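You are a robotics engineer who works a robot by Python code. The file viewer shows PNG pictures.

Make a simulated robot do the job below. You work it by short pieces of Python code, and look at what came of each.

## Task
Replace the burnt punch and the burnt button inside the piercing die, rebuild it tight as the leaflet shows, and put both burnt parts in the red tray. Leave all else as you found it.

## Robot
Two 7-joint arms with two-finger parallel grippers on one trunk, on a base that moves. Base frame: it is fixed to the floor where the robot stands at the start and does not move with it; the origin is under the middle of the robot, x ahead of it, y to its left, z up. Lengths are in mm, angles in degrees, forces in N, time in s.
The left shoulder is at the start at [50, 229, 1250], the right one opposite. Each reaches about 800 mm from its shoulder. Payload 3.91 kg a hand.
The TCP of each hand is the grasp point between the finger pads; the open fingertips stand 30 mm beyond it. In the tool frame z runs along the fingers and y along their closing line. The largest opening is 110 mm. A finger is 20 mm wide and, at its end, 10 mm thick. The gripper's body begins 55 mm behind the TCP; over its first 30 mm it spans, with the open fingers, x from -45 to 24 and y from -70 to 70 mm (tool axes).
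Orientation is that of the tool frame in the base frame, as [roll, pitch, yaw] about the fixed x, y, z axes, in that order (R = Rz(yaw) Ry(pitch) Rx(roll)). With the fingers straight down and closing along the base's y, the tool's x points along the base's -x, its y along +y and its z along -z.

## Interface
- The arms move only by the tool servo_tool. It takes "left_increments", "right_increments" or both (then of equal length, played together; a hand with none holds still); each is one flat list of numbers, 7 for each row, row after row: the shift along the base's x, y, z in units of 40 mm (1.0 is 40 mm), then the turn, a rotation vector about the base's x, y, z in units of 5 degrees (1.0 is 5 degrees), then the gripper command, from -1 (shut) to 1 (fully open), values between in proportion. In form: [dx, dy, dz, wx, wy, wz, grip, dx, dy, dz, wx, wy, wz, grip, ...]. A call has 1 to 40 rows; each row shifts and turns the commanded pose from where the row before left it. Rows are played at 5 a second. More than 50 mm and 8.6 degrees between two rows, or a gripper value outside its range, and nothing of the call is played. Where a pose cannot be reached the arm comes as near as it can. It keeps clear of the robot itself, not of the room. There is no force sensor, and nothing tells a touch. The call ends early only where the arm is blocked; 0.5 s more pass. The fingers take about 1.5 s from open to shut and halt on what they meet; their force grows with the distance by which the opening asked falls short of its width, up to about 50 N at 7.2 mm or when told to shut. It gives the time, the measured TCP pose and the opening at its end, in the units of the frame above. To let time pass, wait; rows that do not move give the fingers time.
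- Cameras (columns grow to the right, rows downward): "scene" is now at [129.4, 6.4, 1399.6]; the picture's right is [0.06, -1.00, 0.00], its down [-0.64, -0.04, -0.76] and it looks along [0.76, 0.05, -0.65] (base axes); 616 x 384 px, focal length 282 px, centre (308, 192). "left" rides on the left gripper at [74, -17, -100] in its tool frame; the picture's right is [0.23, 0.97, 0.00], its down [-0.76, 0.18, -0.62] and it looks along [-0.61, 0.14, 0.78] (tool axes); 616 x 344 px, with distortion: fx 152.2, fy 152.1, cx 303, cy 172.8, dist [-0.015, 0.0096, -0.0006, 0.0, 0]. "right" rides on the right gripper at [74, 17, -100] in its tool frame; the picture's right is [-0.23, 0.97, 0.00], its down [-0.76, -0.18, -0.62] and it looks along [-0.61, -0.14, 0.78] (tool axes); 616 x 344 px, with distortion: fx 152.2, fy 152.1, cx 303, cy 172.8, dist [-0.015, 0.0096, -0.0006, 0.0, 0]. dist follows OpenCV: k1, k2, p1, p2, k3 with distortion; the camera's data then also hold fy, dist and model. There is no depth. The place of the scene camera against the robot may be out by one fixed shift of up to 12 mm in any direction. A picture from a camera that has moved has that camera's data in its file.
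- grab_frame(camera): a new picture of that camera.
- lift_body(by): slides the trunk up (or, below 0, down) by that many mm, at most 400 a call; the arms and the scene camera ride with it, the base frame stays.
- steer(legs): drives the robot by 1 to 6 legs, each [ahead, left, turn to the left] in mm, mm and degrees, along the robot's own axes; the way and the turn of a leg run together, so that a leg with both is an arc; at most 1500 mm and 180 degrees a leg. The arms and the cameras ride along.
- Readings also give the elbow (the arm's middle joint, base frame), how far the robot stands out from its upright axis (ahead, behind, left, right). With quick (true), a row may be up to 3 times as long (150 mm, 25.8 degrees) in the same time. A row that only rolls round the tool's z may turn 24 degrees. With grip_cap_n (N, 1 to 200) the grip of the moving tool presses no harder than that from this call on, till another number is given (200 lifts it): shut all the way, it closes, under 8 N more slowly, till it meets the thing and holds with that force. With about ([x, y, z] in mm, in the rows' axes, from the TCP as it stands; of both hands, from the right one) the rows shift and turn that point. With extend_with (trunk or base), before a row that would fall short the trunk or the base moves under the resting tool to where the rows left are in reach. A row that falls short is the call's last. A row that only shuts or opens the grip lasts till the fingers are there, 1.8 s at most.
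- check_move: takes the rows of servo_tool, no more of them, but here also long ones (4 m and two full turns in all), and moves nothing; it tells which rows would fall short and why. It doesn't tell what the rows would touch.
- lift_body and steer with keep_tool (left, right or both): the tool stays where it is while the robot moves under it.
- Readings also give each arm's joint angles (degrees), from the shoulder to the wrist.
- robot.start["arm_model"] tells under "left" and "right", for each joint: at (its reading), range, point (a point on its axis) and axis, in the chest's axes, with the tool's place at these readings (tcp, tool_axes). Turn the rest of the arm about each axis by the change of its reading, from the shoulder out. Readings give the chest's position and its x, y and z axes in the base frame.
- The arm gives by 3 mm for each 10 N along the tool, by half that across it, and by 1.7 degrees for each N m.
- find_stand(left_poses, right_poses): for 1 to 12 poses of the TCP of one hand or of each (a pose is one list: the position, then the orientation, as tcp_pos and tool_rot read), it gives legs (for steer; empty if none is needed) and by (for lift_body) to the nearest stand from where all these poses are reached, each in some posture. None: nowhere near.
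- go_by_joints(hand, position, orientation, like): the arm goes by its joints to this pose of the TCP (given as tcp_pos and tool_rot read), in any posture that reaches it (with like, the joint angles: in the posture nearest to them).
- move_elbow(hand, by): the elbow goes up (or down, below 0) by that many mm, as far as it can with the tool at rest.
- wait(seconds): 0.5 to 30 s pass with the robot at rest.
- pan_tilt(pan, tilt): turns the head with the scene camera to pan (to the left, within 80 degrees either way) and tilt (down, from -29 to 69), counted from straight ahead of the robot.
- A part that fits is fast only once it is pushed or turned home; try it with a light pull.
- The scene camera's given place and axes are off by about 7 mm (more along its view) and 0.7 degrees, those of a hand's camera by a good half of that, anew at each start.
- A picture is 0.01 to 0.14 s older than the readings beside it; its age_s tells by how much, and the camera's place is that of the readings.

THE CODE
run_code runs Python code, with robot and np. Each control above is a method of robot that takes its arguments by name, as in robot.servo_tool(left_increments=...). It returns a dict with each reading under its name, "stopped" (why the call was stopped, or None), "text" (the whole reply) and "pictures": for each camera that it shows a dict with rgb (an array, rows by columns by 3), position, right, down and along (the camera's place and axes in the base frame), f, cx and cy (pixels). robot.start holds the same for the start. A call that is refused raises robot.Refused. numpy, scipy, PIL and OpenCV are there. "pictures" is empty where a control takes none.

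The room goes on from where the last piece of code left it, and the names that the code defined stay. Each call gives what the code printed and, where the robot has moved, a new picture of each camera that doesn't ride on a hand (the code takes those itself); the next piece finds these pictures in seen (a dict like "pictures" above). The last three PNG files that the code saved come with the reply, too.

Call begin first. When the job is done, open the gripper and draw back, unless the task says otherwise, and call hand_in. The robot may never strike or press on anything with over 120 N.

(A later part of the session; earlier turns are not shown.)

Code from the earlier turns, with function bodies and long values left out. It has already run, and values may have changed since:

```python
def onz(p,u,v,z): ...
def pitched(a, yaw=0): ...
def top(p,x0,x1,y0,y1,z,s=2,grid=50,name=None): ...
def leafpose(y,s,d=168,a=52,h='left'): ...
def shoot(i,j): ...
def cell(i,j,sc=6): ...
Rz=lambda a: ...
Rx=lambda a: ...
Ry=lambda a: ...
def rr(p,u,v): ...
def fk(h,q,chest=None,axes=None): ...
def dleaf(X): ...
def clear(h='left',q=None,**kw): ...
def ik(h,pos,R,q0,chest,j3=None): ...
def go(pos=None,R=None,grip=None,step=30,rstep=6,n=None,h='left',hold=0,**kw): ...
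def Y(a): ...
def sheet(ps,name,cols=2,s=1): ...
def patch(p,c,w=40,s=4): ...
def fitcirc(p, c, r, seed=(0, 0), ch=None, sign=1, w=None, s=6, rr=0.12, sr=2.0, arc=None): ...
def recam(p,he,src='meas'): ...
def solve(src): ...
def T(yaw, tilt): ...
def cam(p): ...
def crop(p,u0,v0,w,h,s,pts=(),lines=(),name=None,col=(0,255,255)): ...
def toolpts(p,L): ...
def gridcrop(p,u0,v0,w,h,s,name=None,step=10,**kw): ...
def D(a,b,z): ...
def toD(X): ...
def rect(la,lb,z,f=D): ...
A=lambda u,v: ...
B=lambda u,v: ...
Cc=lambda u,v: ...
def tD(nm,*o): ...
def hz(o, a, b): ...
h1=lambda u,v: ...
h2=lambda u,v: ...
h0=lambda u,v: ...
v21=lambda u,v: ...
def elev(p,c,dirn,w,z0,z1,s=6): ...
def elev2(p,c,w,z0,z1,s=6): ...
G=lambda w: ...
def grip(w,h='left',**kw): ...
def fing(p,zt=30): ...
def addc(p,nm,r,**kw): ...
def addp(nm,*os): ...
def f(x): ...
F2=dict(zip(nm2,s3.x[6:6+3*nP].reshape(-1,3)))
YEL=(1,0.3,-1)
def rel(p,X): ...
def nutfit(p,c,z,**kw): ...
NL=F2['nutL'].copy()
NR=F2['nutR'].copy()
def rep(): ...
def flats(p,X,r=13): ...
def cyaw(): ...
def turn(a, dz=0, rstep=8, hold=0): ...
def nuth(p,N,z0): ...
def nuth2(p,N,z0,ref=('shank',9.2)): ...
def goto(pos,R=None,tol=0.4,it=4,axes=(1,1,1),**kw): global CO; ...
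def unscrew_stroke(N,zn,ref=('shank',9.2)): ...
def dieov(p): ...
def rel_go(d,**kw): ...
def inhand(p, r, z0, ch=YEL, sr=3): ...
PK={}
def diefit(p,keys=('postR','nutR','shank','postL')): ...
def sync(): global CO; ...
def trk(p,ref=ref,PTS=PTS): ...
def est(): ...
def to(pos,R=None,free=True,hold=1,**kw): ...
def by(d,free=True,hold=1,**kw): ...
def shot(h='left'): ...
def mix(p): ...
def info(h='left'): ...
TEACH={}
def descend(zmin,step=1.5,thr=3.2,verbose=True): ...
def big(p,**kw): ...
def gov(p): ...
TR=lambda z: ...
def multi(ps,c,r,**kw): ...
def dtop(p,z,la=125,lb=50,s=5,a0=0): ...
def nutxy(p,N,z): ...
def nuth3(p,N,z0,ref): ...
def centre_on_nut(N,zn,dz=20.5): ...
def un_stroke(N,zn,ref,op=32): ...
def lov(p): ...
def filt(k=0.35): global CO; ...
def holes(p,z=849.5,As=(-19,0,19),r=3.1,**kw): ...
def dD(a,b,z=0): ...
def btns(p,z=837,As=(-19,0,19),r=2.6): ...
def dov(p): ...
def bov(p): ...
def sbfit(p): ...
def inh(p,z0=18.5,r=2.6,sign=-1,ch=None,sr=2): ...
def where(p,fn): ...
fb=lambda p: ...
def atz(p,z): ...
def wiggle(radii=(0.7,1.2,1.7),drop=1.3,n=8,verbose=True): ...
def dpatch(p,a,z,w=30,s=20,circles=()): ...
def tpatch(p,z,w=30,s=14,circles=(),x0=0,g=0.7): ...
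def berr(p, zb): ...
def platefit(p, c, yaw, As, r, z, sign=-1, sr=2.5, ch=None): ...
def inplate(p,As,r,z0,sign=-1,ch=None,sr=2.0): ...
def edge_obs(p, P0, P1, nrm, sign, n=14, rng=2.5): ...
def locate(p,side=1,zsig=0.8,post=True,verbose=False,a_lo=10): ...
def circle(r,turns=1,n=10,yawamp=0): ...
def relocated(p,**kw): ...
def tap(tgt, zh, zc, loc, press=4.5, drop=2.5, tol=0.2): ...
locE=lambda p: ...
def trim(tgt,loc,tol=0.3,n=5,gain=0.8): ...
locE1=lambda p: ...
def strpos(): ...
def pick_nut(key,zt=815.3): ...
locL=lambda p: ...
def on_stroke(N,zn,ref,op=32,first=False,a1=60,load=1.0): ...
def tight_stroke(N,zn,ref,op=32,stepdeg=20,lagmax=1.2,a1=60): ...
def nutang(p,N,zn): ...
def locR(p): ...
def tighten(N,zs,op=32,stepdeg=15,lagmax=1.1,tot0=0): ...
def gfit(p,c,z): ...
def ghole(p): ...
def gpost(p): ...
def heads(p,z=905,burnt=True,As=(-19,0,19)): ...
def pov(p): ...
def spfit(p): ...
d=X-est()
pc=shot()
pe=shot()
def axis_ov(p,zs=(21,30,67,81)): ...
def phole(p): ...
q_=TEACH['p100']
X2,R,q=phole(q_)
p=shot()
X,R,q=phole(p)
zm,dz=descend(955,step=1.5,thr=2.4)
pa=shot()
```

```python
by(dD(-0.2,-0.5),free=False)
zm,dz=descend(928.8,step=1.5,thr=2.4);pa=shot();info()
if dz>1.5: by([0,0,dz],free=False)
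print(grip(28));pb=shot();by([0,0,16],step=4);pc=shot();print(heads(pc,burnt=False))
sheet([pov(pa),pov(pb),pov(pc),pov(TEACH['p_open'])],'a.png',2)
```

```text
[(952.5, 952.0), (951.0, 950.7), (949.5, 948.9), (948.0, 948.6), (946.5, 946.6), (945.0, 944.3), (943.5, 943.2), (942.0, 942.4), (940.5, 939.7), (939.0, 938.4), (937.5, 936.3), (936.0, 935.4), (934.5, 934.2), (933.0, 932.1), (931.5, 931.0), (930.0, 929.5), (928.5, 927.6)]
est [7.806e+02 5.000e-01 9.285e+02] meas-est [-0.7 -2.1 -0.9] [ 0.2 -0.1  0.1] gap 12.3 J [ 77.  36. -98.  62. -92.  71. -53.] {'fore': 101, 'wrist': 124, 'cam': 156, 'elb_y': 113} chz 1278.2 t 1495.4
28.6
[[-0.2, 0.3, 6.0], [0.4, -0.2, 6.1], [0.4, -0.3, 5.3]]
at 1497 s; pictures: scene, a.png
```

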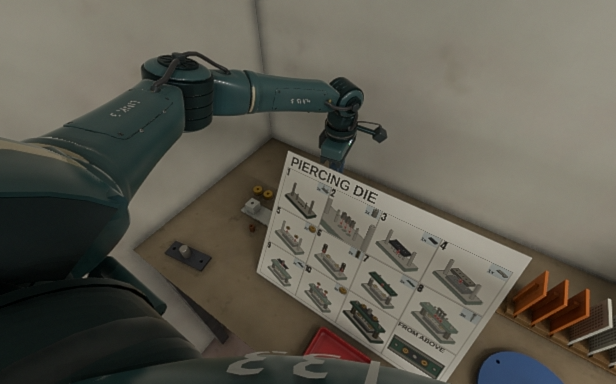

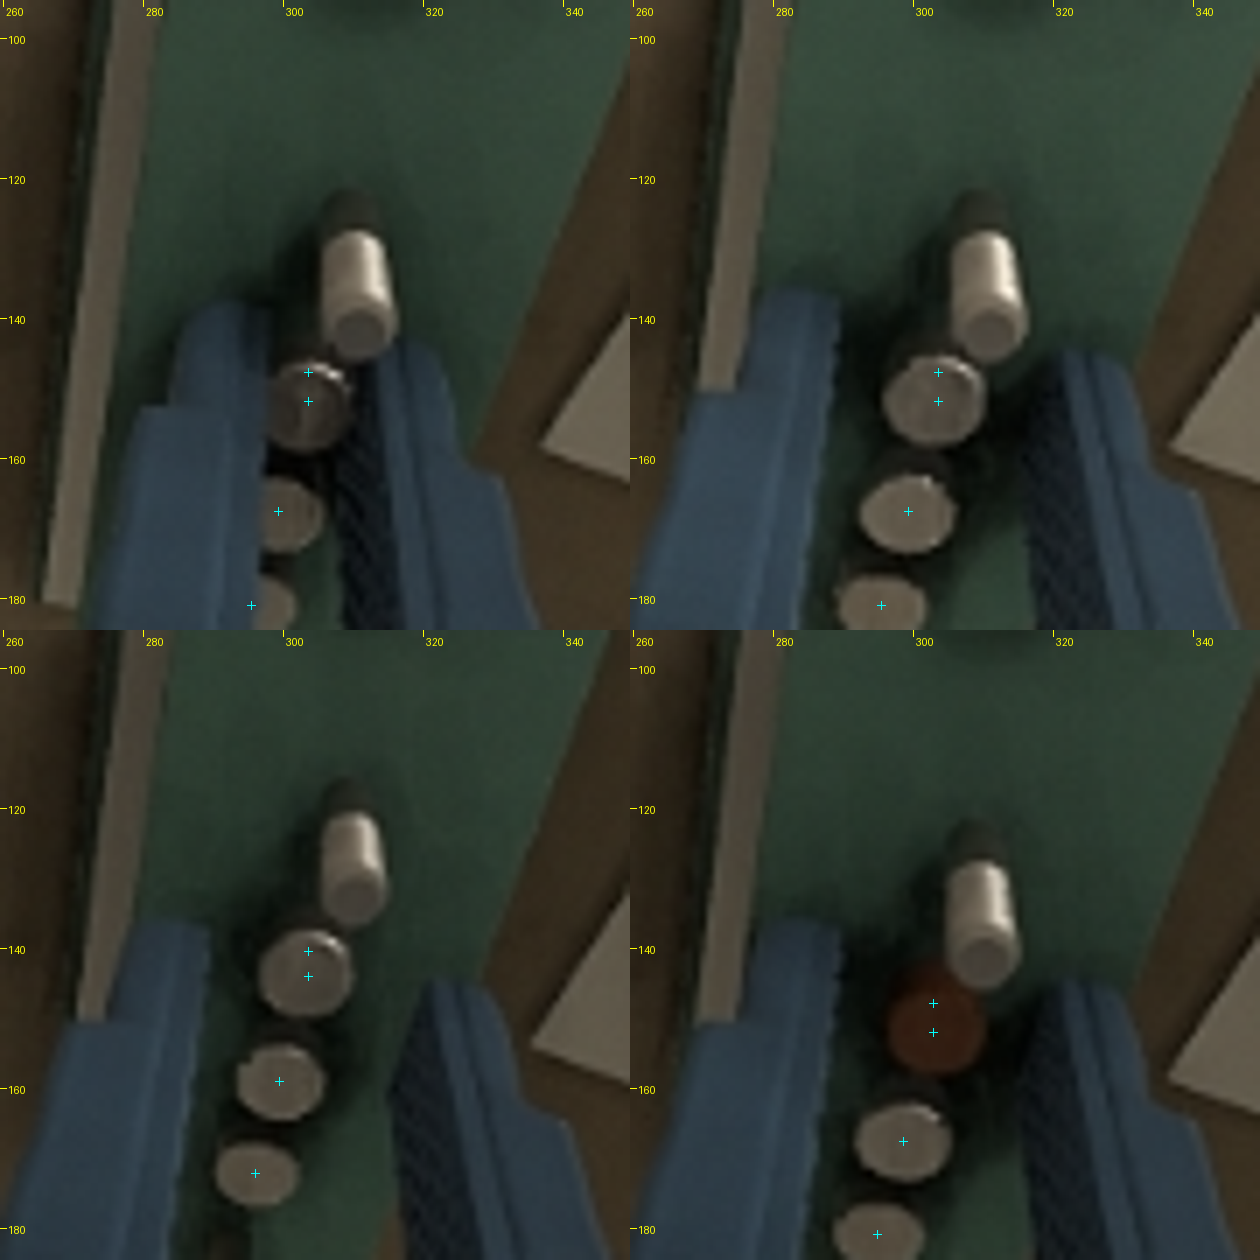

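```python
to(D(0,0,970),Y(99));N1=shot();turn(189);to(D(0,0,970),Y(189));N2=shot();turn(279);to(D(0,0,970),Y(279));N3=shot()
for a in (-19,0,19): print('head',multi([N1,N2,N3],D(a,0,905),6.9,rr=.06)[1:])
to(D(0,0,1000),Y(279));to([735,185,1000],Y(279));to([560,200,970],Y(279));grip(38);to([445,215,910],Y(279));to([445,215,875],Y(279),step=10);info()
pa=shot()
sheet([gridcrop(cam(N2),235,80,140,110,4,step=20).resize((660,600)),big(pa),big(TEACH['capP'])],'a.png',3)
```

```text
head (array([-2.010e+01,  2.000e-01,  9.055e+02]), [0.2, 0.1, 0.1], [(6.9, 6.5), (6.6, 7.7), (6.8, 7.3)])
head (array([-7.000e-01, -2.000e-01,  9.052e+02]), [0.2, 0.1, 0.1], [(6.9, 6.5), (6.8, 7.2), (6.8, 7.6)])
head (array([ 1.820e+01, -3.000e-01,  9.053e+02]), [0.0, 0.0, 0.0], [(6.9, 6.0), (6.9, 6.5), (6.9, 6.9)])
est [445.  214.8 875. ] meas-est [ 0.1 -0.5 -0.1] [0.1 0.2 0.1] gap 38.4 J [  59.   97. -107.  109. -106.   44.  118.] {'fore': 246, 'wrist': 207, 'cam': 285, 'elb_y': 260} chz 1279.6 t 1512.7
at 1513 s; pictures: scene, a.png
```

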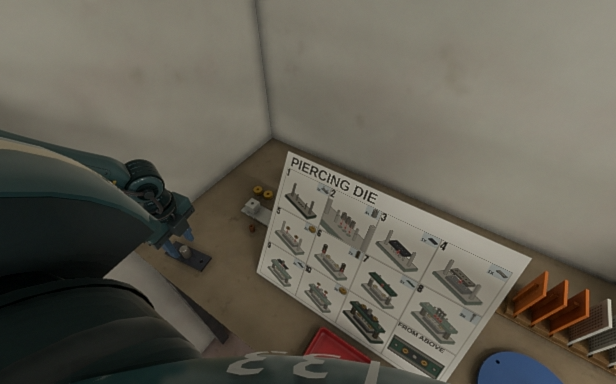

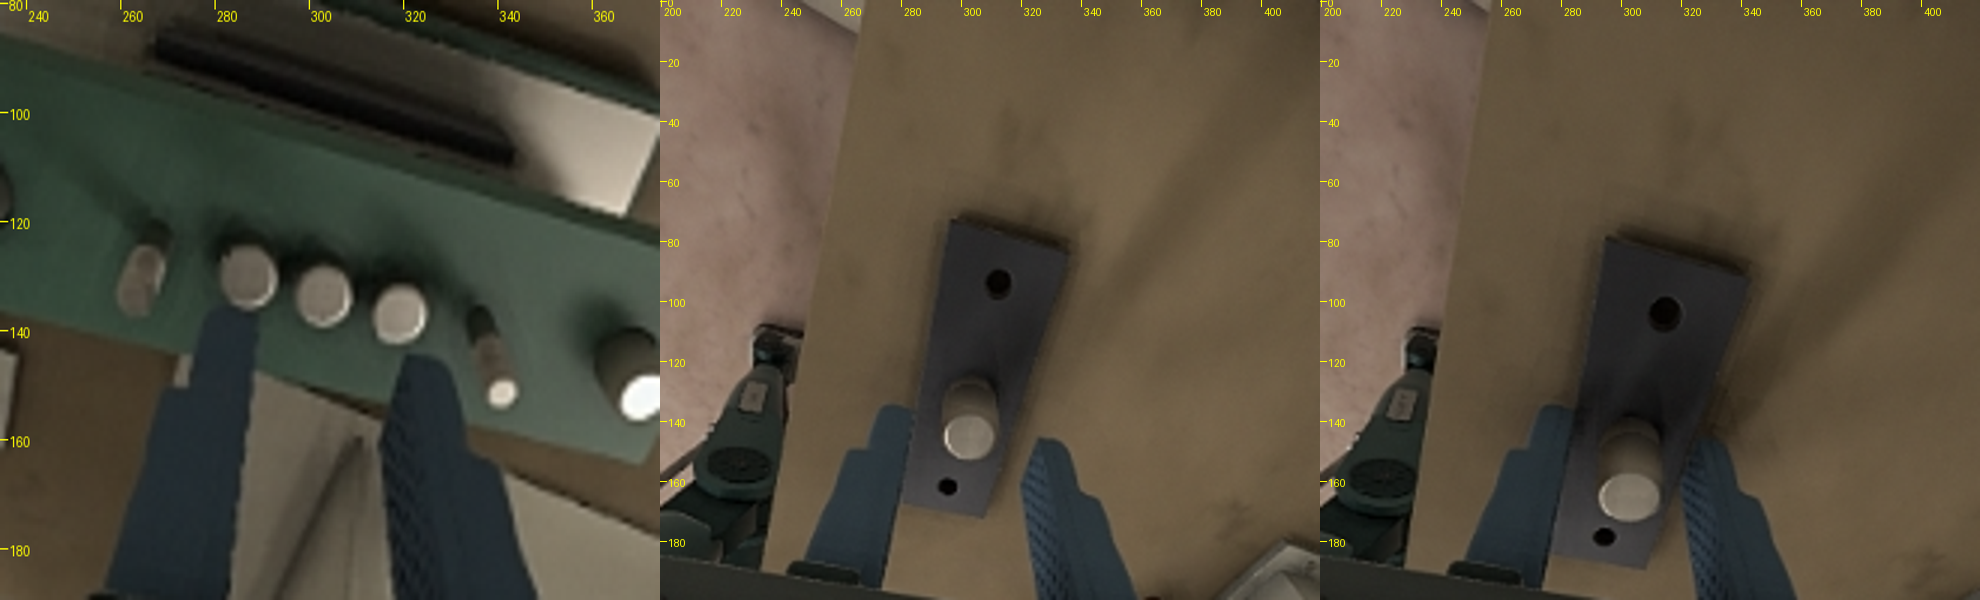

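```python
CH=((-42,42),(4.2,4.2))
c_,yw,sc,qs=platefit(pa,[445,215],9,*CH,807.5);print(c_,yw,sc,qs)
by([c_[0]-est()[0],c_[1]-est()[1],842.3-est()[2]],step=5,free=False);p=shot();print(inplate(p,*CH,35.5))
print(grip(0));p=shot();IC=inplate(p,*CH,35.5);print('gripped',IC);by([0,0,10],step=2,free=False);by([0,0,40],step=10);p=shot()
print('now   ',inplate(p,*CH,35.5));print('taught',inplate(TEACH['cap28'],*CH,35.5),inplate(TEACH['capP'],*CH,35.5))
to([560,200,980],Y(279));to([735,185,1005],Y(279));to(D(0,0,1005),Y(279));to(D(0,0,976),Y(279),step=8);info()
pa=shot();print('now   ',inplate(pa,*CH,35.5))
def gedges(p):
    # hand's place relative to the green plate and left post
    ea=dD(1,0);eb=dD(0,1);c0=cam(p)
    X,R,q=fitcirc(c0,D(85,0,913),6.3,rr=.08,sr=2.5)
    return (toD(p['est'][0])[:2]-(toD(X)[:2]-[85,0])).round(1),round(R,1),round(q,1)
print(gedges(pa),'taught',[gedges(TEACH[k]) for k in('cap0','cap10','cap28')])
sheet([big(pa,pts=[D(85,0,913)],lines=[rect(105,27,897)]),big(TEACH['cap28'],pts=[D(85,0,913)],lines=[rect(105,27,897)])],'a.png',2)
```

```text
[444.81 214.82] 9.27 1.02 [(4.3, 6.2), (3.9, 4.6)]
{'x': -1.72, 'y': 0.03, 'yaw': 0.17, 'scale': 1.018, 'q': [(4.6, 6.2), (4.7, 4.5)]}
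19.1
gripped {'x': -1.62, 'y': 0.3, 'yaw': 0.32, 'scale': 1.016, 'q': [(4.3, 5.2), (4.6, 4.3)]}
now    {'x': -2.56, 'y': 0.74, 'yaw': -0.13, 'scale': 1.016, 'q': [(3.9, 5.1), (4.0, 1.2)]}
taught {'x': -0.87, 'y': -0.12, 'yaw': 0.56, 'scale': 1.025, 'q': [(4.1, 4.7), (3.8, 3.5)]} {'x': -2.0, 'y': 0.38, 'yaw': -0.05, 'scale': 1.019, 'q': [(4.5, 6.1), (4.7, 4.8)]}
est [777.5  18.9 975.8] meas-est [ 0.8  0.5 -0.4] [-0.1 -0.   0. ] gap 19.1 J [ 76.  41. -86.  67. -98.  80. 126.] {'fore': 129, 'wrist': 121, 'cam': 102, 'elb_y': 135} chz 1277.3 t 1524.6
now    {'x': -1.01, 'y': 0.07, 'yaw': 0.64, 'scale': 1.031, 'q': [(4.3, 4.8), (3.7, 3.3)]}
(array([0.7, 0.9]), np.float64(6.0), np.float64(5.8)) taught [(array([ 0.4, -0.9]), np.float64(6.1), np.float64(5.6)), (array([-0.2, -0.9]), np.float64(6.0), np.float64(6.1)), (array([-0.2, -0.7]), np.float64(6.0), np.float64(5.6))]
at 1525 s; pictures: scene, a.png
```

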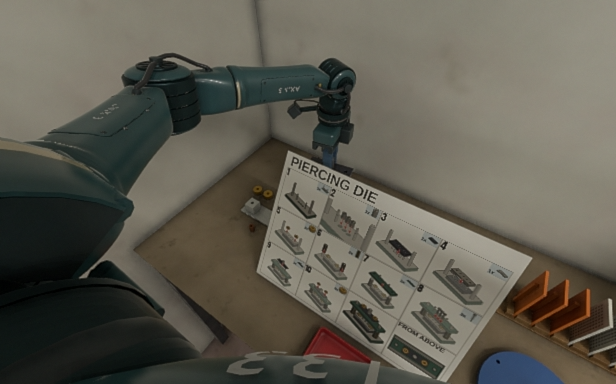

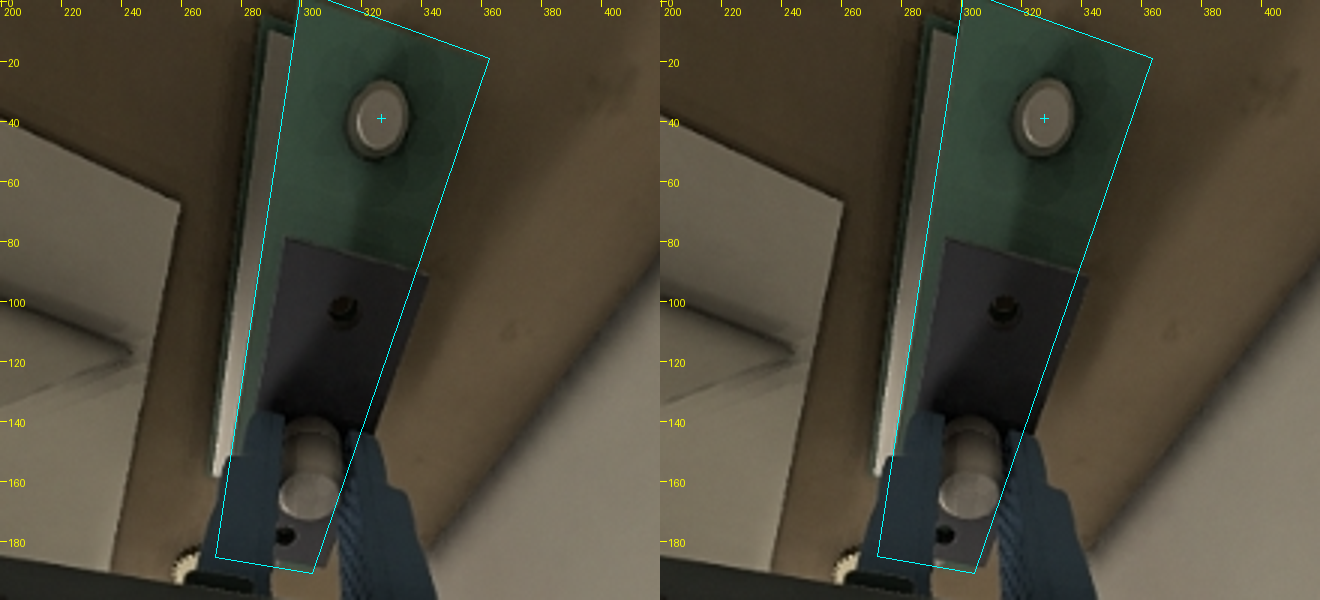

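```python
locG=lambda p:np.r_[gedges(p)[0],0]
by(dD(-0.8,-1.5,-1),free=False);trim((-0.1,-0.8),locG,0.45,3)
zm,dz=descend(942,step=1.5,thr=3.0);pa=shot();info();print(gedges(pa))
sheet([big(atz(pa,zm)),big(TEACH['cap0'])],'a.png',2)
```

```text
trim 0 [-0.2 -0.4  0. ]
[(973.3, 973.9), (971.8, 971.4), (970.3, 971.7), (968.8, 970.3), (967.3, 969.5), (965.8, 967.2), (964.3, 965.5), (962.8, 964.2), (961.3, 961.5), (959.8, 962.1), (958.3, 960.1), (956.8, 958.7), (955.3, 955.5), (953.8, 954.4), (952.3, 953.5), (950.8, 951.6), (949.3, 949.6), (947.8, 948.7), (946.3, 946.4), (944.8, 946.0), (943.3, 946.0), (941.8, 946.0)]
est [776.2  17.9 941.8] meas-est [ 0.9 -0.2  4.2] [0. 0. 0.] gap 19.1 J [ 73.  39. -87.  65. -99.  77. 125.] {'fore': 106, 'wrist': 121, 'cam': 101, 'elb_y': 129} chz 1277.0 t 1537.5
(array([-1.1,  0.5]), np.float64(6.6), np.float64(5.4))
at 1538 s; pictures: scene, a.png
```

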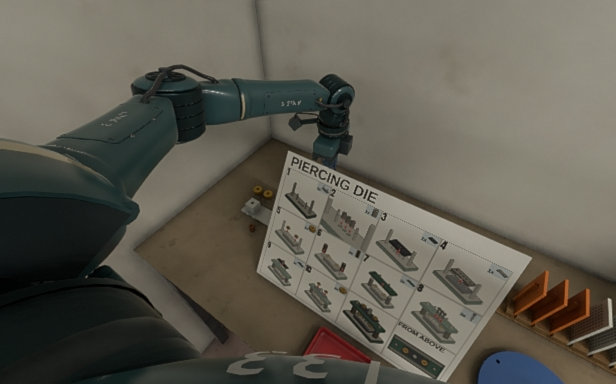

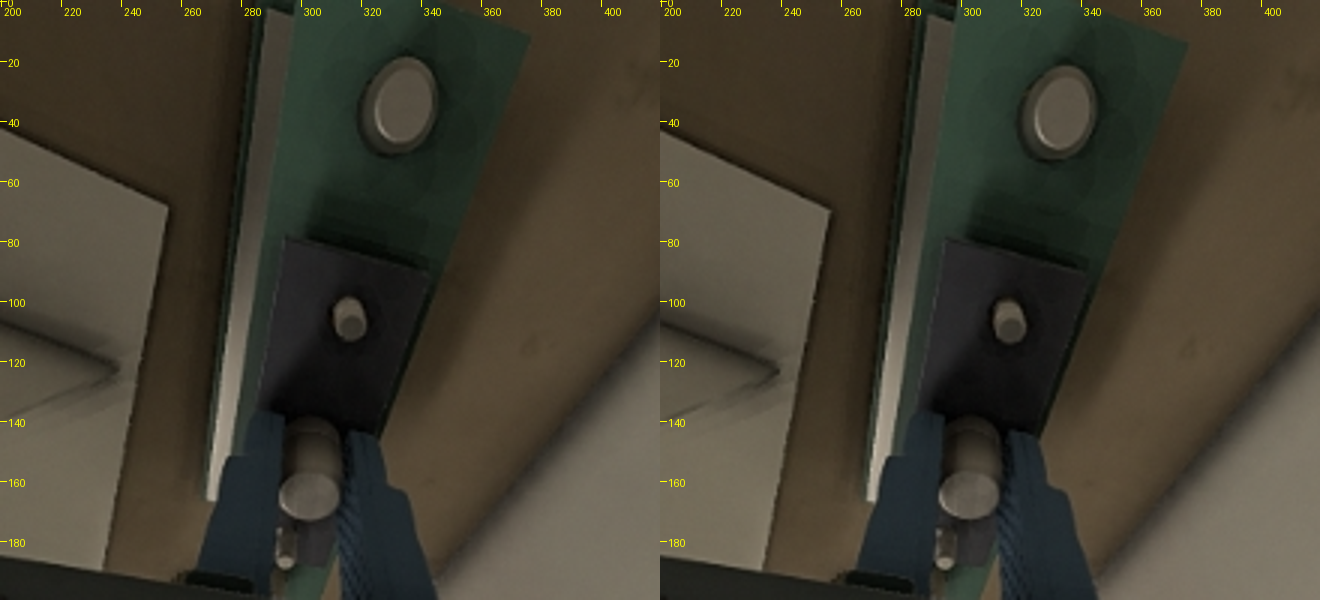

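```python
import inspect
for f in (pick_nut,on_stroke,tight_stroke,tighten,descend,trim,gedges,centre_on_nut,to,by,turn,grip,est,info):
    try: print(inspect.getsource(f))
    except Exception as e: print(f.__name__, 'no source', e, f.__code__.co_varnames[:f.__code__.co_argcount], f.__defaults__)
print(PK, NL, NR, F2.keys())
info()
```

```text
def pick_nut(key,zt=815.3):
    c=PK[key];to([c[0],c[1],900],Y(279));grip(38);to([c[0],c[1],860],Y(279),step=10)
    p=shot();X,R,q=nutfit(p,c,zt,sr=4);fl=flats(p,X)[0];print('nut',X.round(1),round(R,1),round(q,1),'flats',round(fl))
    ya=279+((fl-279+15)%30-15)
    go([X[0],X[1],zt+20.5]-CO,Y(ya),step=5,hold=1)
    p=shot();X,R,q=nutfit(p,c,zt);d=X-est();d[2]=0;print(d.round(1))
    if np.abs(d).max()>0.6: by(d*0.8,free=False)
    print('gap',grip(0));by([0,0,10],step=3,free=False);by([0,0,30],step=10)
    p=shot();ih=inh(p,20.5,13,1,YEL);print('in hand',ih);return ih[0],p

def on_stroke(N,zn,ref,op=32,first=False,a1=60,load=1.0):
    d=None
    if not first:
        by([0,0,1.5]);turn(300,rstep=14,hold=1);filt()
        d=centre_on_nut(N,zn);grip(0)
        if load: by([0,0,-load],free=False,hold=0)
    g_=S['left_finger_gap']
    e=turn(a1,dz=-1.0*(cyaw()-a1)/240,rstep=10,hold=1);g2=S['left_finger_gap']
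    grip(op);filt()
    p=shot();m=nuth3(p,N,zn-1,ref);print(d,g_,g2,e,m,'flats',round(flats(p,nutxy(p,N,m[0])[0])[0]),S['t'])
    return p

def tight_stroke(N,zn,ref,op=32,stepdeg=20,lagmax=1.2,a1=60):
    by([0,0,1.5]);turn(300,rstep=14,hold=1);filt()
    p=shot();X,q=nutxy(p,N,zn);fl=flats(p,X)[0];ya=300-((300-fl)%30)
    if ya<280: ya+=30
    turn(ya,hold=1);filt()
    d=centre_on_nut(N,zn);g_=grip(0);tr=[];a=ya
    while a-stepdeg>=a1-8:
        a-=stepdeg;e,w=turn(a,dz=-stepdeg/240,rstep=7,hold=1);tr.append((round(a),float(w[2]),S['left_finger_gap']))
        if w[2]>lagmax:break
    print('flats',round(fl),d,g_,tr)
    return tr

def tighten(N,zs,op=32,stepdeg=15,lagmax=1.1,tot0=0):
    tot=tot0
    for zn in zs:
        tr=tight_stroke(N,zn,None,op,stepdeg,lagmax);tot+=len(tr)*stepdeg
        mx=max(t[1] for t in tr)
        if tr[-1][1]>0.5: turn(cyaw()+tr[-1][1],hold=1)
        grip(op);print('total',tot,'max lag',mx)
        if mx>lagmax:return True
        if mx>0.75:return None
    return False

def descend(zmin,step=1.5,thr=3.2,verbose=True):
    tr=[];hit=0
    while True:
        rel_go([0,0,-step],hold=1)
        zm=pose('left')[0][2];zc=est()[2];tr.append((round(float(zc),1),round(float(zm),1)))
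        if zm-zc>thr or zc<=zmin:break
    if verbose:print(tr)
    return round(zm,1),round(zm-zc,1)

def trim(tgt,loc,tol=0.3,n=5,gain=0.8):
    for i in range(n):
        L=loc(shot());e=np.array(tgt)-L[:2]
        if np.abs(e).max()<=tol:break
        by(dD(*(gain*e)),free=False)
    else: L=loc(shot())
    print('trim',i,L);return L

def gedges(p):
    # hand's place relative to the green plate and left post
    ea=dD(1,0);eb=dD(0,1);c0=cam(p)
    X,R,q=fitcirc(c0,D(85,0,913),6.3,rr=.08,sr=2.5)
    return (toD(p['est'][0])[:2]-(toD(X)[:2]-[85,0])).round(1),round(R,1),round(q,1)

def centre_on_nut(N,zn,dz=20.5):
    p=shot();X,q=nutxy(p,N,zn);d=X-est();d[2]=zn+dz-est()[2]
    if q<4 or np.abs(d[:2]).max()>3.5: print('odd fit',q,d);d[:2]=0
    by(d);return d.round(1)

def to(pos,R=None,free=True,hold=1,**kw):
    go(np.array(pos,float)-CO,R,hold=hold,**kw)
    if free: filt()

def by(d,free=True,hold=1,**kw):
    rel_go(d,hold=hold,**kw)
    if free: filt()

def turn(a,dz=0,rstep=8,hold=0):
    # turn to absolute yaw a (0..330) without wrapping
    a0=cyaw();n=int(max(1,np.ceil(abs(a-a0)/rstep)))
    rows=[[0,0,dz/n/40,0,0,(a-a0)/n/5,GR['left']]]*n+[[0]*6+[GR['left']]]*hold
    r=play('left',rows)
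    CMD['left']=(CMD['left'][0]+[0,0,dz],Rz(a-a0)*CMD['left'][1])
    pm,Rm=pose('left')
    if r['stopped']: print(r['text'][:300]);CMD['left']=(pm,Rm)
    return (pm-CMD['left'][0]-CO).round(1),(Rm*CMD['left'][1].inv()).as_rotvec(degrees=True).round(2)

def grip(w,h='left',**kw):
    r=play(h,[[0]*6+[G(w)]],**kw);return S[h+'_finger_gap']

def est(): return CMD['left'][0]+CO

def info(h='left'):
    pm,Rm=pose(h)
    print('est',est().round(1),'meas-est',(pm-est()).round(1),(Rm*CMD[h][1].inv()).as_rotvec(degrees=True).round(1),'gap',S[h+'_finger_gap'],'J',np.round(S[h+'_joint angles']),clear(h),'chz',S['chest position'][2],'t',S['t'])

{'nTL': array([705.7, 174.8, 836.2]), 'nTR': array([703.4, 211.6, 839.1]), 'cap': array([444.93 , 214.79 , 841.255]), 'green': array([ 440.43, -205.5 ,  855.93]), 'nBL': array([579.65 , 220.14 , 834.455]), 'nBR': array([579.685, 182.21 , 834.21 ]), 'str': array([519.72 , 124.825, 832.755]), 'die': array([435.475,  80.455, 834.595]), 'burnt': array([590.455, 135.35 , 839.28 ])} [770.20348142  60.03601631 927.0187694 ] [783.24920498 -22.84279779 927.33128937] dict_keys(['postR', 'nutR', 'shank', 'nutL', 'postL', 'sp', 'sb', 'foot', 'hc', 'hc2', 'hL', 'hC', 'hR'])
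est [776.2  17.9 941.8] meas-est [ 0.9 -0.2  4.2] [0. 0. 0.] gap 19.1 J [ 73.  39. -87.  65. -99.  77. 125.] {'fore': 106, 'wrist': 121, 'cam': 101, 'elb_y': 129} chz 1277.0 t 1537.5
at 1538 s; pictures: none, as the robot has not moved
```

```python
by([0,0,3.5],free=False); print(grip(38)); p0=shot()
by([0,0,30],step=8); p1=shot(); by([0,0,25],step=10); p2=shot(); info()
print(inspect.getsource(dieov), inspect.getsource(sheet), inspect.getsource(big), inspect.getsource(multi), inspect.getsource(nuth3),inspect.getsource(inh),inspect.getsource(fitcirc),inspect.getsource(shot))
from PIL import Image
Image.fromarray(np.vstack([p1['rgb'],p2['rgb']])).resize((1232,1376),Image.LANCZOS).save('a.png')
```

```text
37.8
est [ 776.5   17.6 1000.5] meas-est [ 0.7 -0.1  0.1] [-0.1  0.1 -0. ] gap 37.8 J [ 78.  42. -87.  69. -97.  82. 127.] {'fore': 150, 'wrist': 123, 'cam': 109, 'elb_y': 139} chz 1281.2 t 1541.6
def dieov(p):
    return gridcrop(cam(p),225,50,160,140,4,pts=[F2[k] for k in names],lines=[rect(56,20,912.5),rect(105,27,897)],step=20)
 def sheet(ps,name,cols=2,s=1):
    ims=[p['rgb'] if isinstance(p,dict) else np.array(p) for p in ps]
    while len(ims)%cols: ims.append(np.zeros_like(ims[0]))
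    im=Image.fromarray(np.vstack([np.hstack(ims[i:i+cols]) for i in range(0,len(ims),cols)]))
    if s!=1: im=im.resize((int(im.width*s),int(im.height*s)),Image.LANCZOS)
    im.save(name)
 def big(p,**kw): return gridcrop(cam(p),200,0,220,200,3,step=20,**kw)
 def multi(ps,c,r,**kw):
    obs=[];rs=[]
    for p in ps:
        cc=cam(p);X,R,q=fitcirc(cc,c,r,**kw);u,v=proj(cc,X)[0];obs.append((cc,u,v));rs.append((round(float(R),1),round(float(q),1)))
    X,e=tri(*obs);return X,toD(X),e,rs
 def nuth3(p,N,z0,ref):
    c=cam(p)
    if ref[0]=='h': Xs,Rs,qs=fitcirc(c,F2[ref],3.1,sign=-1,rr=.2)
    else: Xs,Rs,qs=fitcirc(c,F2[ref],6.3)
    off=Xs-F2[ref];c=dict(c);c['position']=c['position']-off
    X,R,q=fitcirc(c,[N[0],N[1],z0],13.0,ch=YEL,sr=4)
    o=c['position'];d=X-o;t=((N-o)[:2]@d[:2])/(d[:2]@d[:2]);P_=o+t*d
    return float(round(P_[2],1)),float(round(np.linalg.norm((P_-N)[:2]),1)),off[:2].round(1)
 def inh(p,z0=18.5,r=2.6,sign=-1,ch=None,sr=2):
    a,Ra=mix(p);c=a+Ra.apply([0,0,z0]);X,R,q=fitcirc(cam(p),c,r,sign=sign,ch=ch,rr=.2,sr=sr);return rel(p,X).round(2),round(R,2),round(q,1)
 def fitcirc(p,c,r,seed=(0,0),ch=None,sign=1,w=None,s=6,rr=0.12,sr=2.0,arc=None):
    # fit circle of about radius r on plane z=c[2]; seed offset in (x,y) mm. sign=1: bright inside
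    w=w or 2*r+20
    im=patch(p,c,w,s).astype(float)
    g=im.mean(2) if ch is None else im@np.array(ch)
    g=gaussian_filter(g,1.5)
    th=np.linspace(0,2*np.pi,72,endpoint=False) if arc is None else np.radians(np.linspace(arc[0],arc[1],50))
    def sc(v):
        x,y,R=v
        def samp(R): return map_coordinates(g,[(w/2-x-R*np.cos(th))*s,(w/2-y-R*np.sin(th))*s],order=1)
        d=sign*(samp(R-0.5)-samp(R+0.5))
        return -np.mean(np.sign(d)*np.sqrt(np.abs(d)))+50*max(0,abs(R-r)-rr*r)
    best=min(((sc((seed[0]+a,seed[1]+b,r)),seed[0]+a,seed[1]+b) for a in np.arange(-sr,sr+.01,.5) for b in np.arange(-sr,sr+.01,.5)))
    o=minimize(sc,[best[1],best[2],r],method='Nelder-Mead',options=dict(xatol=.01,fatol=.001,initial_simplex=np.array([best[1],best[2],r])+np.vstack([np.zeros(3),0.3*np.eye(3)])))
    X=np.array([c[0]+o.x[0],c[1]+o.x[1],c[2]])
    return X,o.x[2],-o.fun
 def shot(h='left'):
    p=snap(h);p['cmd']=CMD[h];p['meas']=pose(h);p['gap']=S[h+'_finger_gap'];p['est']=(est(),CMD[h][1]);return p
at 1542 s; pictures: scene, a.png
```

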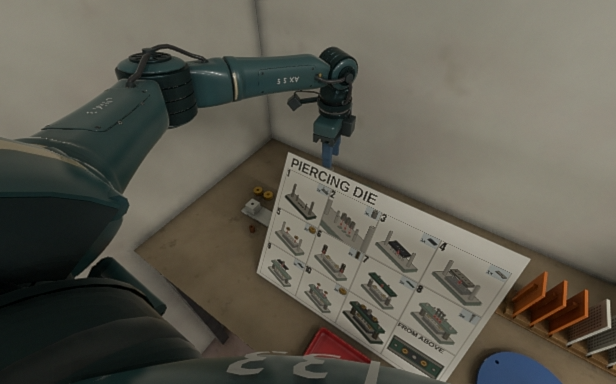

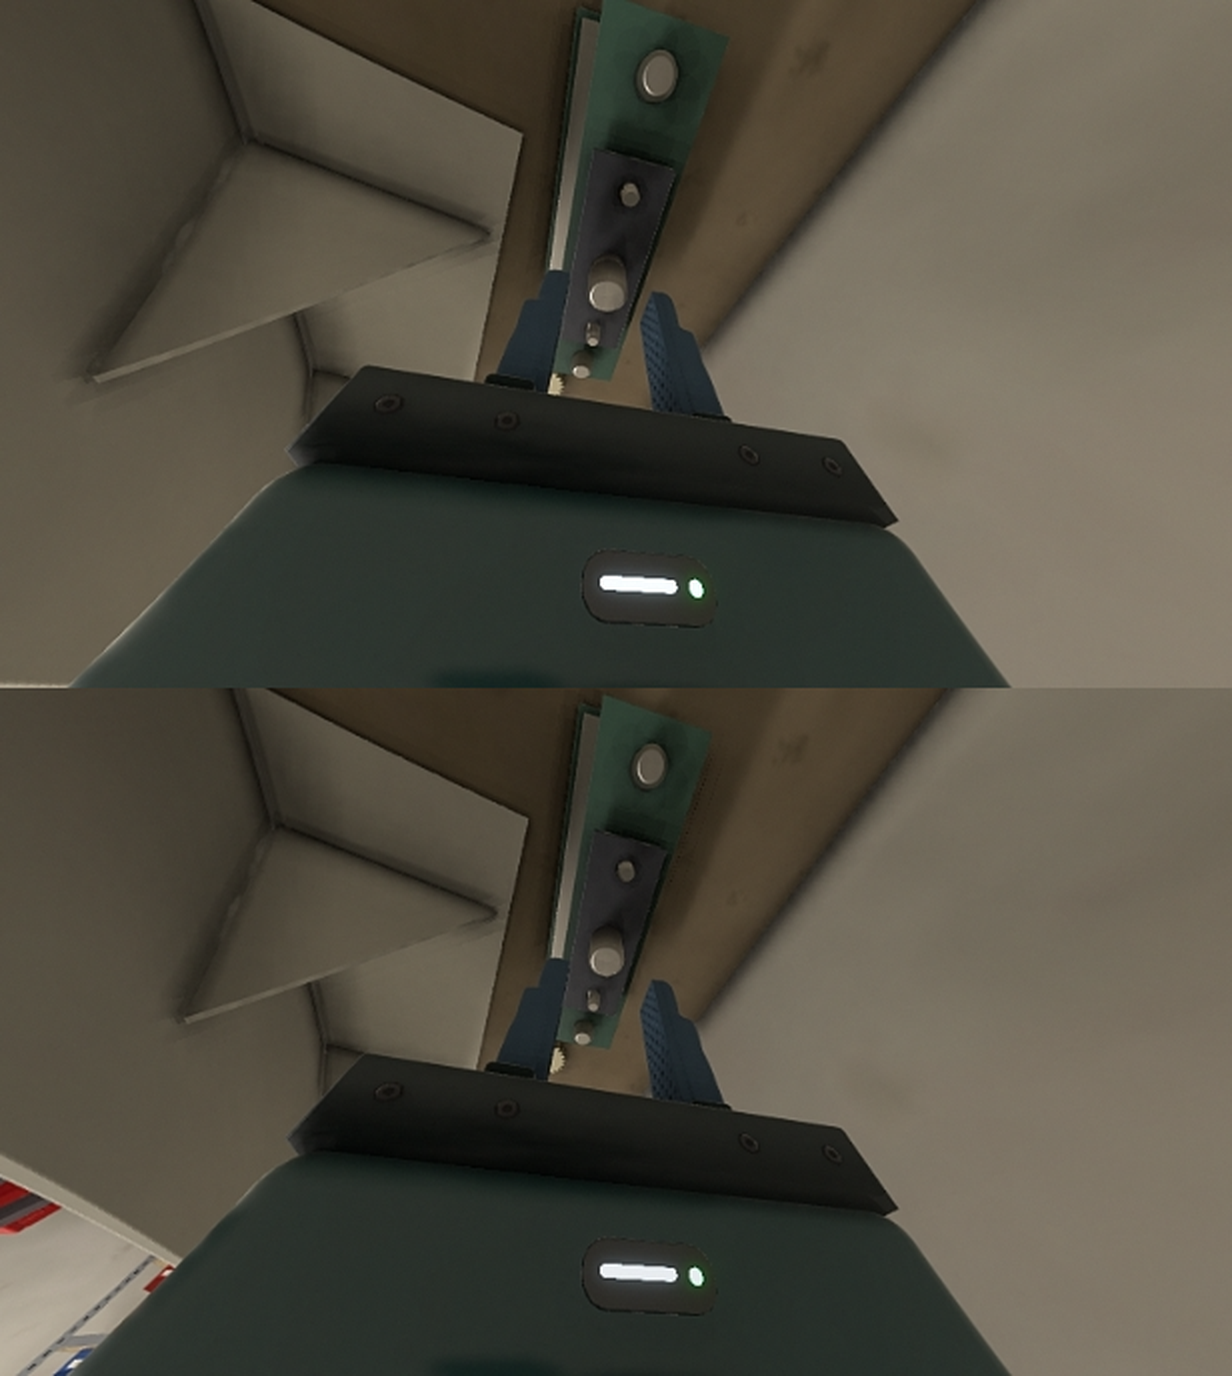

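```python
ps=[p1,p2]
for d in ([0,-35,0],[0,-35,-10],[0,100,0]):
    by(dD(d[1],0)+[0,0,d[2]],step=15); ps.append(shot())
print('shank',multi(ps,F2['shank'],9.5),toD(F2['shank']))
print('postL',multi(ps,F2['postL'],6.3),toD(F2['postL']))
print('studL',multi(ps,D(42,0,929),3.0,rr=.25))
print('studR',multi(ps[:4],D(-42,0,929),3.0,rr=.25))
sheet([dieov(p) for p in ps[1:]],'a.png',2)
info()
```

```text
shank (array([776.8,  17.7, 943.5]), array([-9.000e-01, -5.000e-01,  9.435e+02]), [0.5, 0.8, 0.6, 0.9, 0.6], [(8.6, 6.6), (9.5, 4.9), (10.1, 4.8), (9.5, 5.4), (8.6, 6.6)]) [-3.000e-01 -5.000e-01  9.437e+02]
postL (array([763.1, 102.2, 910.3]), array([ 8.470e+01, -8.000e-01,  9.103e+02]), [1.0, 0.8, 1.4, 1.2, 1.2], [(6.0, 6.1), (6.1, 6.1), (6.3, -0.0), (6.3, -0.0), (6.0, 4.9)]) [ 85.   0. 913.]
studL (array([770. ,  60.3, 925.3]), array([ 4.220e+01, -5.000e-01,  9.253e+02]), [2.1, 1.2, 1.2, 1.7, 2.5], [(3.3, 4.4), (3.7, 4.0), (3.4, 5.8), (3.0, -0.0), (3.1, 5.1)])
studR (array([784.6, -25.1, 925.8]), array([-4.440e+01,  6.000e-01,  9.258e+02]), [0.2, 0.6, 0.5, 1.0], [(3.0, 7.5), (3.0, 6.1), (3.0, 6.1), (2.5, 3.1)])
est [772.2  47.2 989.8] meas-est [0.5 0.8 0.1] [-0.1  0.  -0. ] gap 37.8 J [ 76.  44. -86.  68. -97.  81. 123.] {'fore': 144, 'wrist': 117, 'cam': 116, 'elb_y': 152} chz 1281.2 t 1545.5
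at 1546 s; pictures: scene, a.png
```

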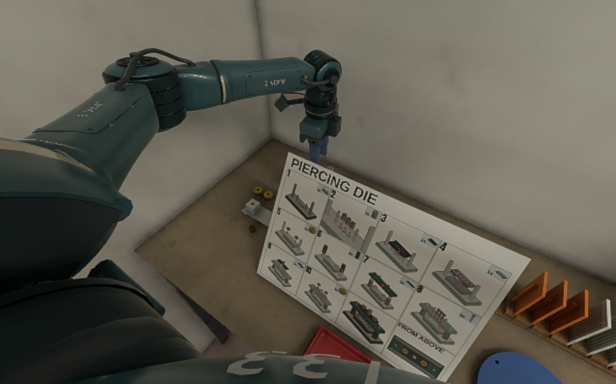

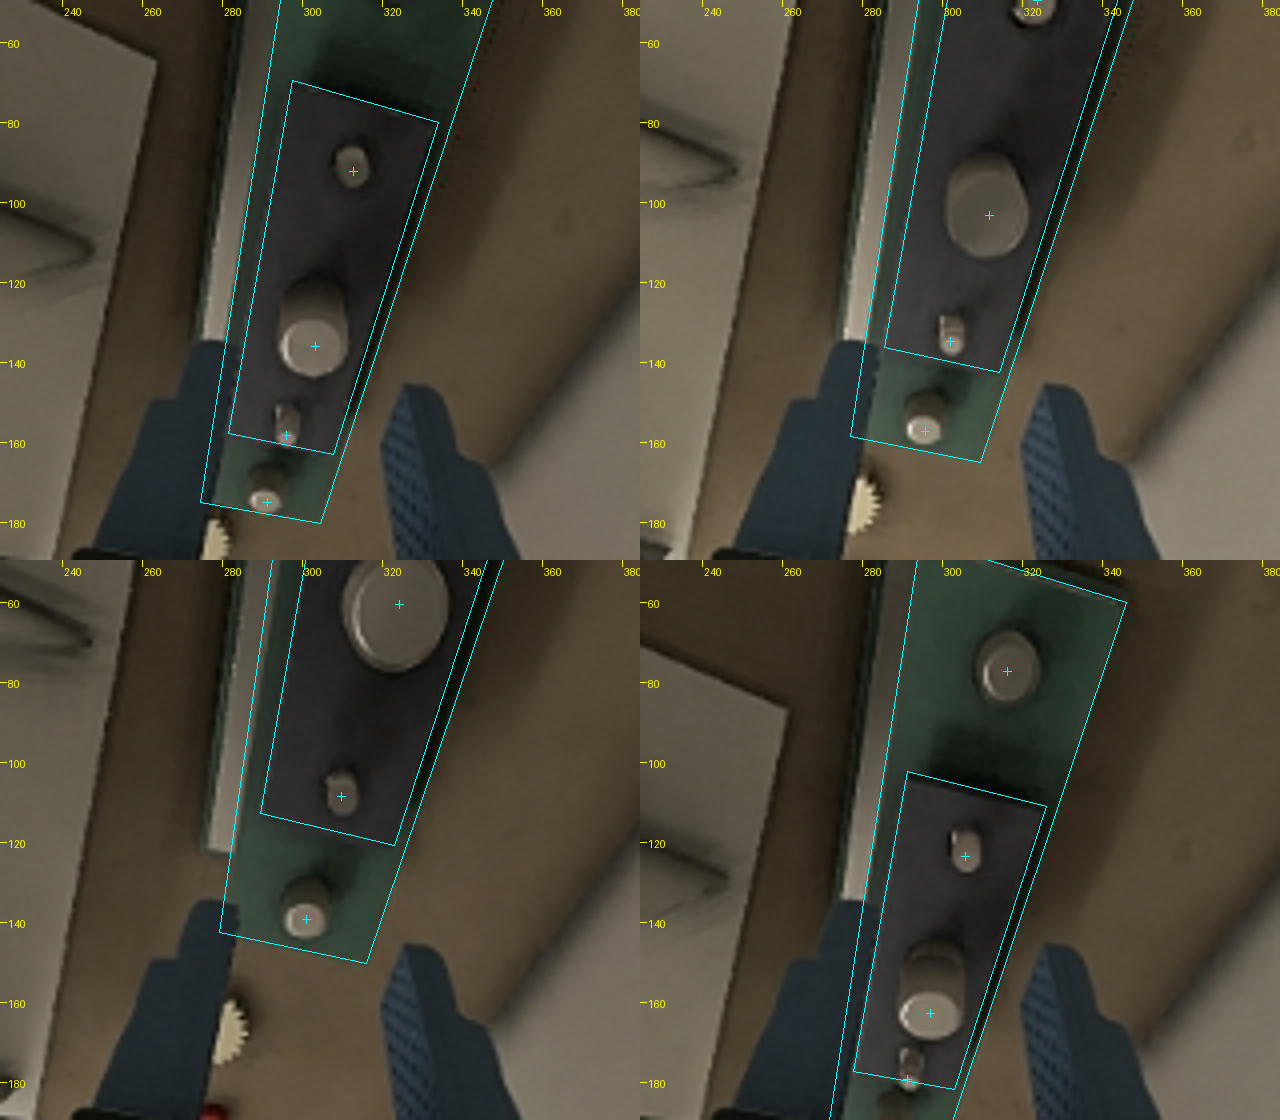

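```python
to([735,185,985],Y(279)); ihL,pn=pick_nut('nTL'); info()
sheet([big(pn)],'a.png',1)
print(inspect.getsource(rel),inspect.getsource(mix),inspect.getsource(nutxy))
```

```text
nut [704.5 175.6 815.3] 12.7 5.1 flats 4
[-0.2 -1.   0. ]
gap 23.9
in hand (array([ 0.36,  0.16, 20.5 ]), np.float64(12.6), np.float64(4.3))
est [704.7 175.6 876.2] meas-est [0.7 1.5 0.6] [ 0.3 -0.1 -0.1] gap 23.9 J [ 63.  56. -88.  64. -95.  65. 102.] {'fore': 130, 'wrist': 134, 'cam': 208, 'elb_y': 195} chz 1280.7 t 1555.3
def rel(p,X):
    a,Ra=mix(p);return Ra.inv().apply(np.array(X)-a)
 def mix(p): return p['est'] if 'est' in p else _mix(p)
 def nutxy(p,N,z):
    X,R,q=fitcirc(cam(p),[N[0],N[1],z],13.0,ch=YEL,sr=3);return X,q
at 1555 s; pictures: scene, a.png
```

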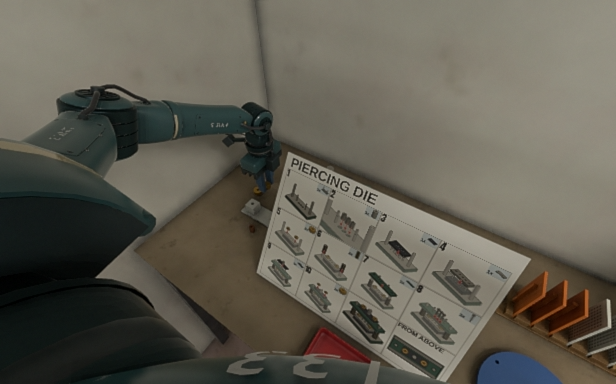

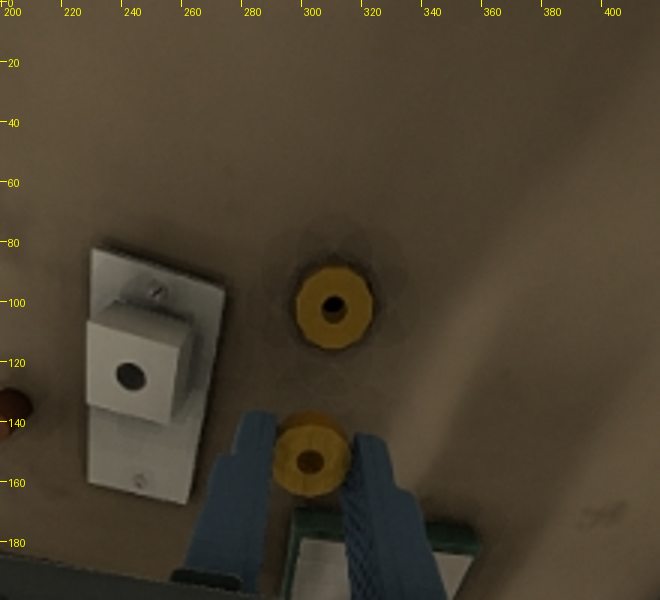

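```python
to([715,175,990],Y(279)); 
SL=D(41.4,-0.3,0)
to([SL[0],SL[1],990],Y(279)); pa=shot()
to([SL[0],SL[1],976],Y(279),step=6); pb=shot()
for p in (pa,pb):
    X,R,q=fitcirc(cam(p),D(41.4,0,928),3.0,rr=.25); print('stud',toD(X).round(1),round(R,1),round(q,1),'hand',toD(p['est'][0]).round(1),gedges(p),inh(p,20.5,13,1,YEL))
sheet([gridcrop(cam(p),260,90,100,100,6,pts=[D(41.4,0,928),D(41.4,0,912.5)],step=20) for p in (pa,pb)],'a.png',2)
info()
```

```text
stud [ 4.22e+01 -4.00e-01  9.28e+02] 3.1 5.2 hand [ 40.7   0.  990. ] (array([40. ,  0.6]), np.float64(6.0), np.float64(5.4)) (array([ 0.24, -0.1 , 20.5 ]), np.float64(12.51), np.float64(5.5))
stud [ 38.8   1.2 928. ] 2.3 2.1 hand [ 4.110e+01 -4.000e-01  9.759e+02] (array([41.2,  0.6]), np.float64(5.9), np.float64(4.3)) (array([ 0.22, -0.06, 20.5 ]), np.float64(12.53), np.float64(5.7))
est [770.3  59.2 975.9] meas-est [-0.  -0.5 -0.1] [-0.1 -0.1 -0.1] gap 23.9 J [ 76.  45. -87.  67. -96.  79. 122.] {'fore': 134, 'wrist': 116, 'cam': 118, 'elb_y': 153} chz 1277.9 t 1559.1
at 1559 s; pictures: scene, a.png
```

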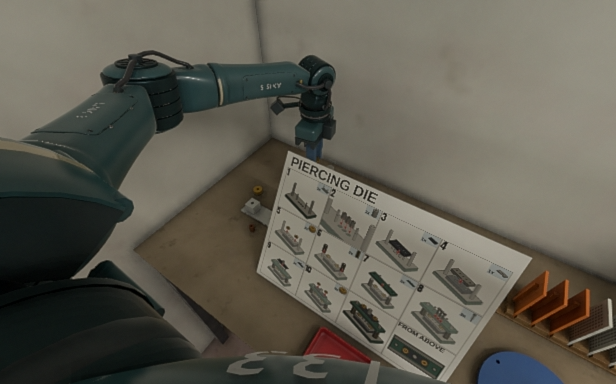

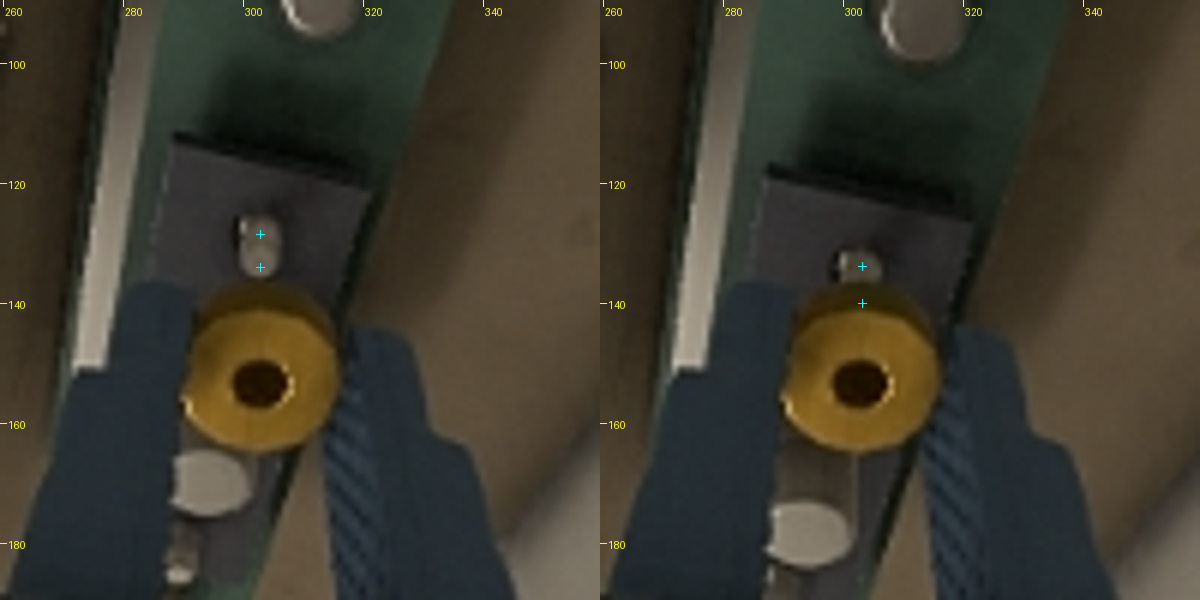

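```python
by([0,0,-9],step=4)
trim([41.1,0.2],lambda p:gedges(p)[0],tol=0.4,n=3)
print(descend(945)); p=shot(); print(inh(p,20.5,13,1,YEL),gedges(p)); info()
sheet([big(p)],'a.png',1)
```

```text
trim 1 [41.2  0.2]
[(965.2, 965.0), (963.7, 964.8), (962.2, 962.1), (960.7, 959.1), (959.2, 959.0), (957.7, 957.1), (956.2, 956.8), (954.7, 954.7), (953.2, 952.9), (951.7, 952.9), (950.2, 952.9), (948.7, 952.9)]
(np.float64(952.9), np.float64(4.2))
(array([ 0.36, -0.07, 20.5 ]), np.float64(12.49), np.float64(5.9)) (array([39.1,  0.3]), np.float64(6.8), np.float64(4.3))
est [771.1  59.1 948.7] meas-est [0.2 0.3 4.2] [ 0.1 -0.1 -0.1] gap 23.2 J [ 74.  44. -88.  65. -97.  77. 121.] {'fore': 116, 'wrist': 115, 'cam': 117, 'elb_y': 148} chz 1278.0 t 1566.8
at 1567 s; pictures: scene, a.png
```

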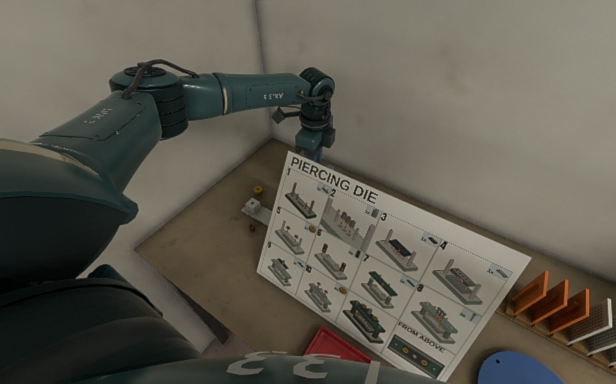

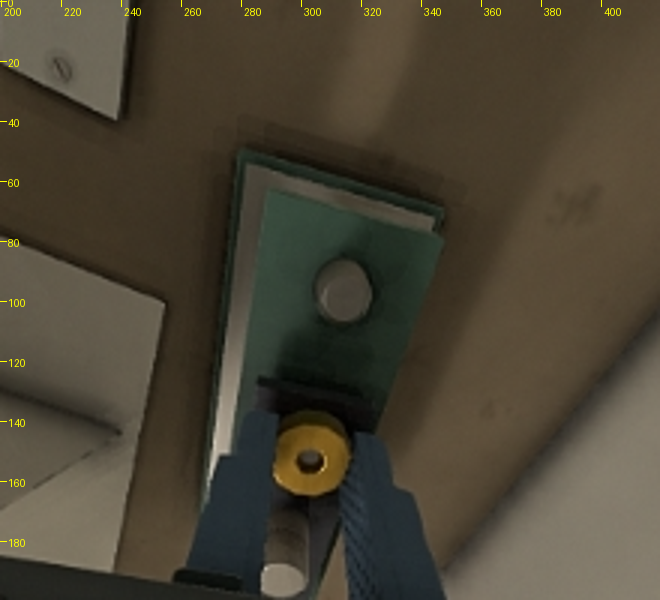

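```python
by([0,0,2.2],free=False)
NL2=D(41.4,-0.2,927)
ps=[on_stroke(NL2,932.4,'postL',first=True)]
for zn in (931.5,930.5):
    ps.append(on_stroke(NL2,zn,'postL'))
info(); sheet([big(p) for p in ps],'a.png',2)
```

```text
None 22.9 22.9 (array([-0.1,  2. ,  2.1]), array([-0.05,  0.21,  0.5 ])) (932.0, 2.1, array([ 1.5, -1. ])) flats 6 1572.6
[-0.7  0.4 -0.3] 24.6 24.6 (array([0.3, 0.4, 2.1]), array([-0.22, -0.18,  0.1 ])) (930.5, 0.9, array([0.4, 0. ])) flats 7 1584.5
[-0.4 -0.1 -1. ] 24.5 24.5 (array([0.7, 0.9, 2.3]), array([ 0.07, -0.29, -0.1 ])) (929.9, 1.3, array([ 1.2, -1.5])) flats 5 1596.5
est [770.6  59.6 949.7] meas-est [0.3 0.6 1.4] [ 0.1 -0.2 -0.1] gap 32.1 J [ 75.  44. -91.  65. -95.  75. -98.] {'fore': 117, 'wrist': 114, 'cam': 91, 'elb_y': 150} chz 1279.5 t 1596.5
at 1597 s; pictures: scene, a.png
```

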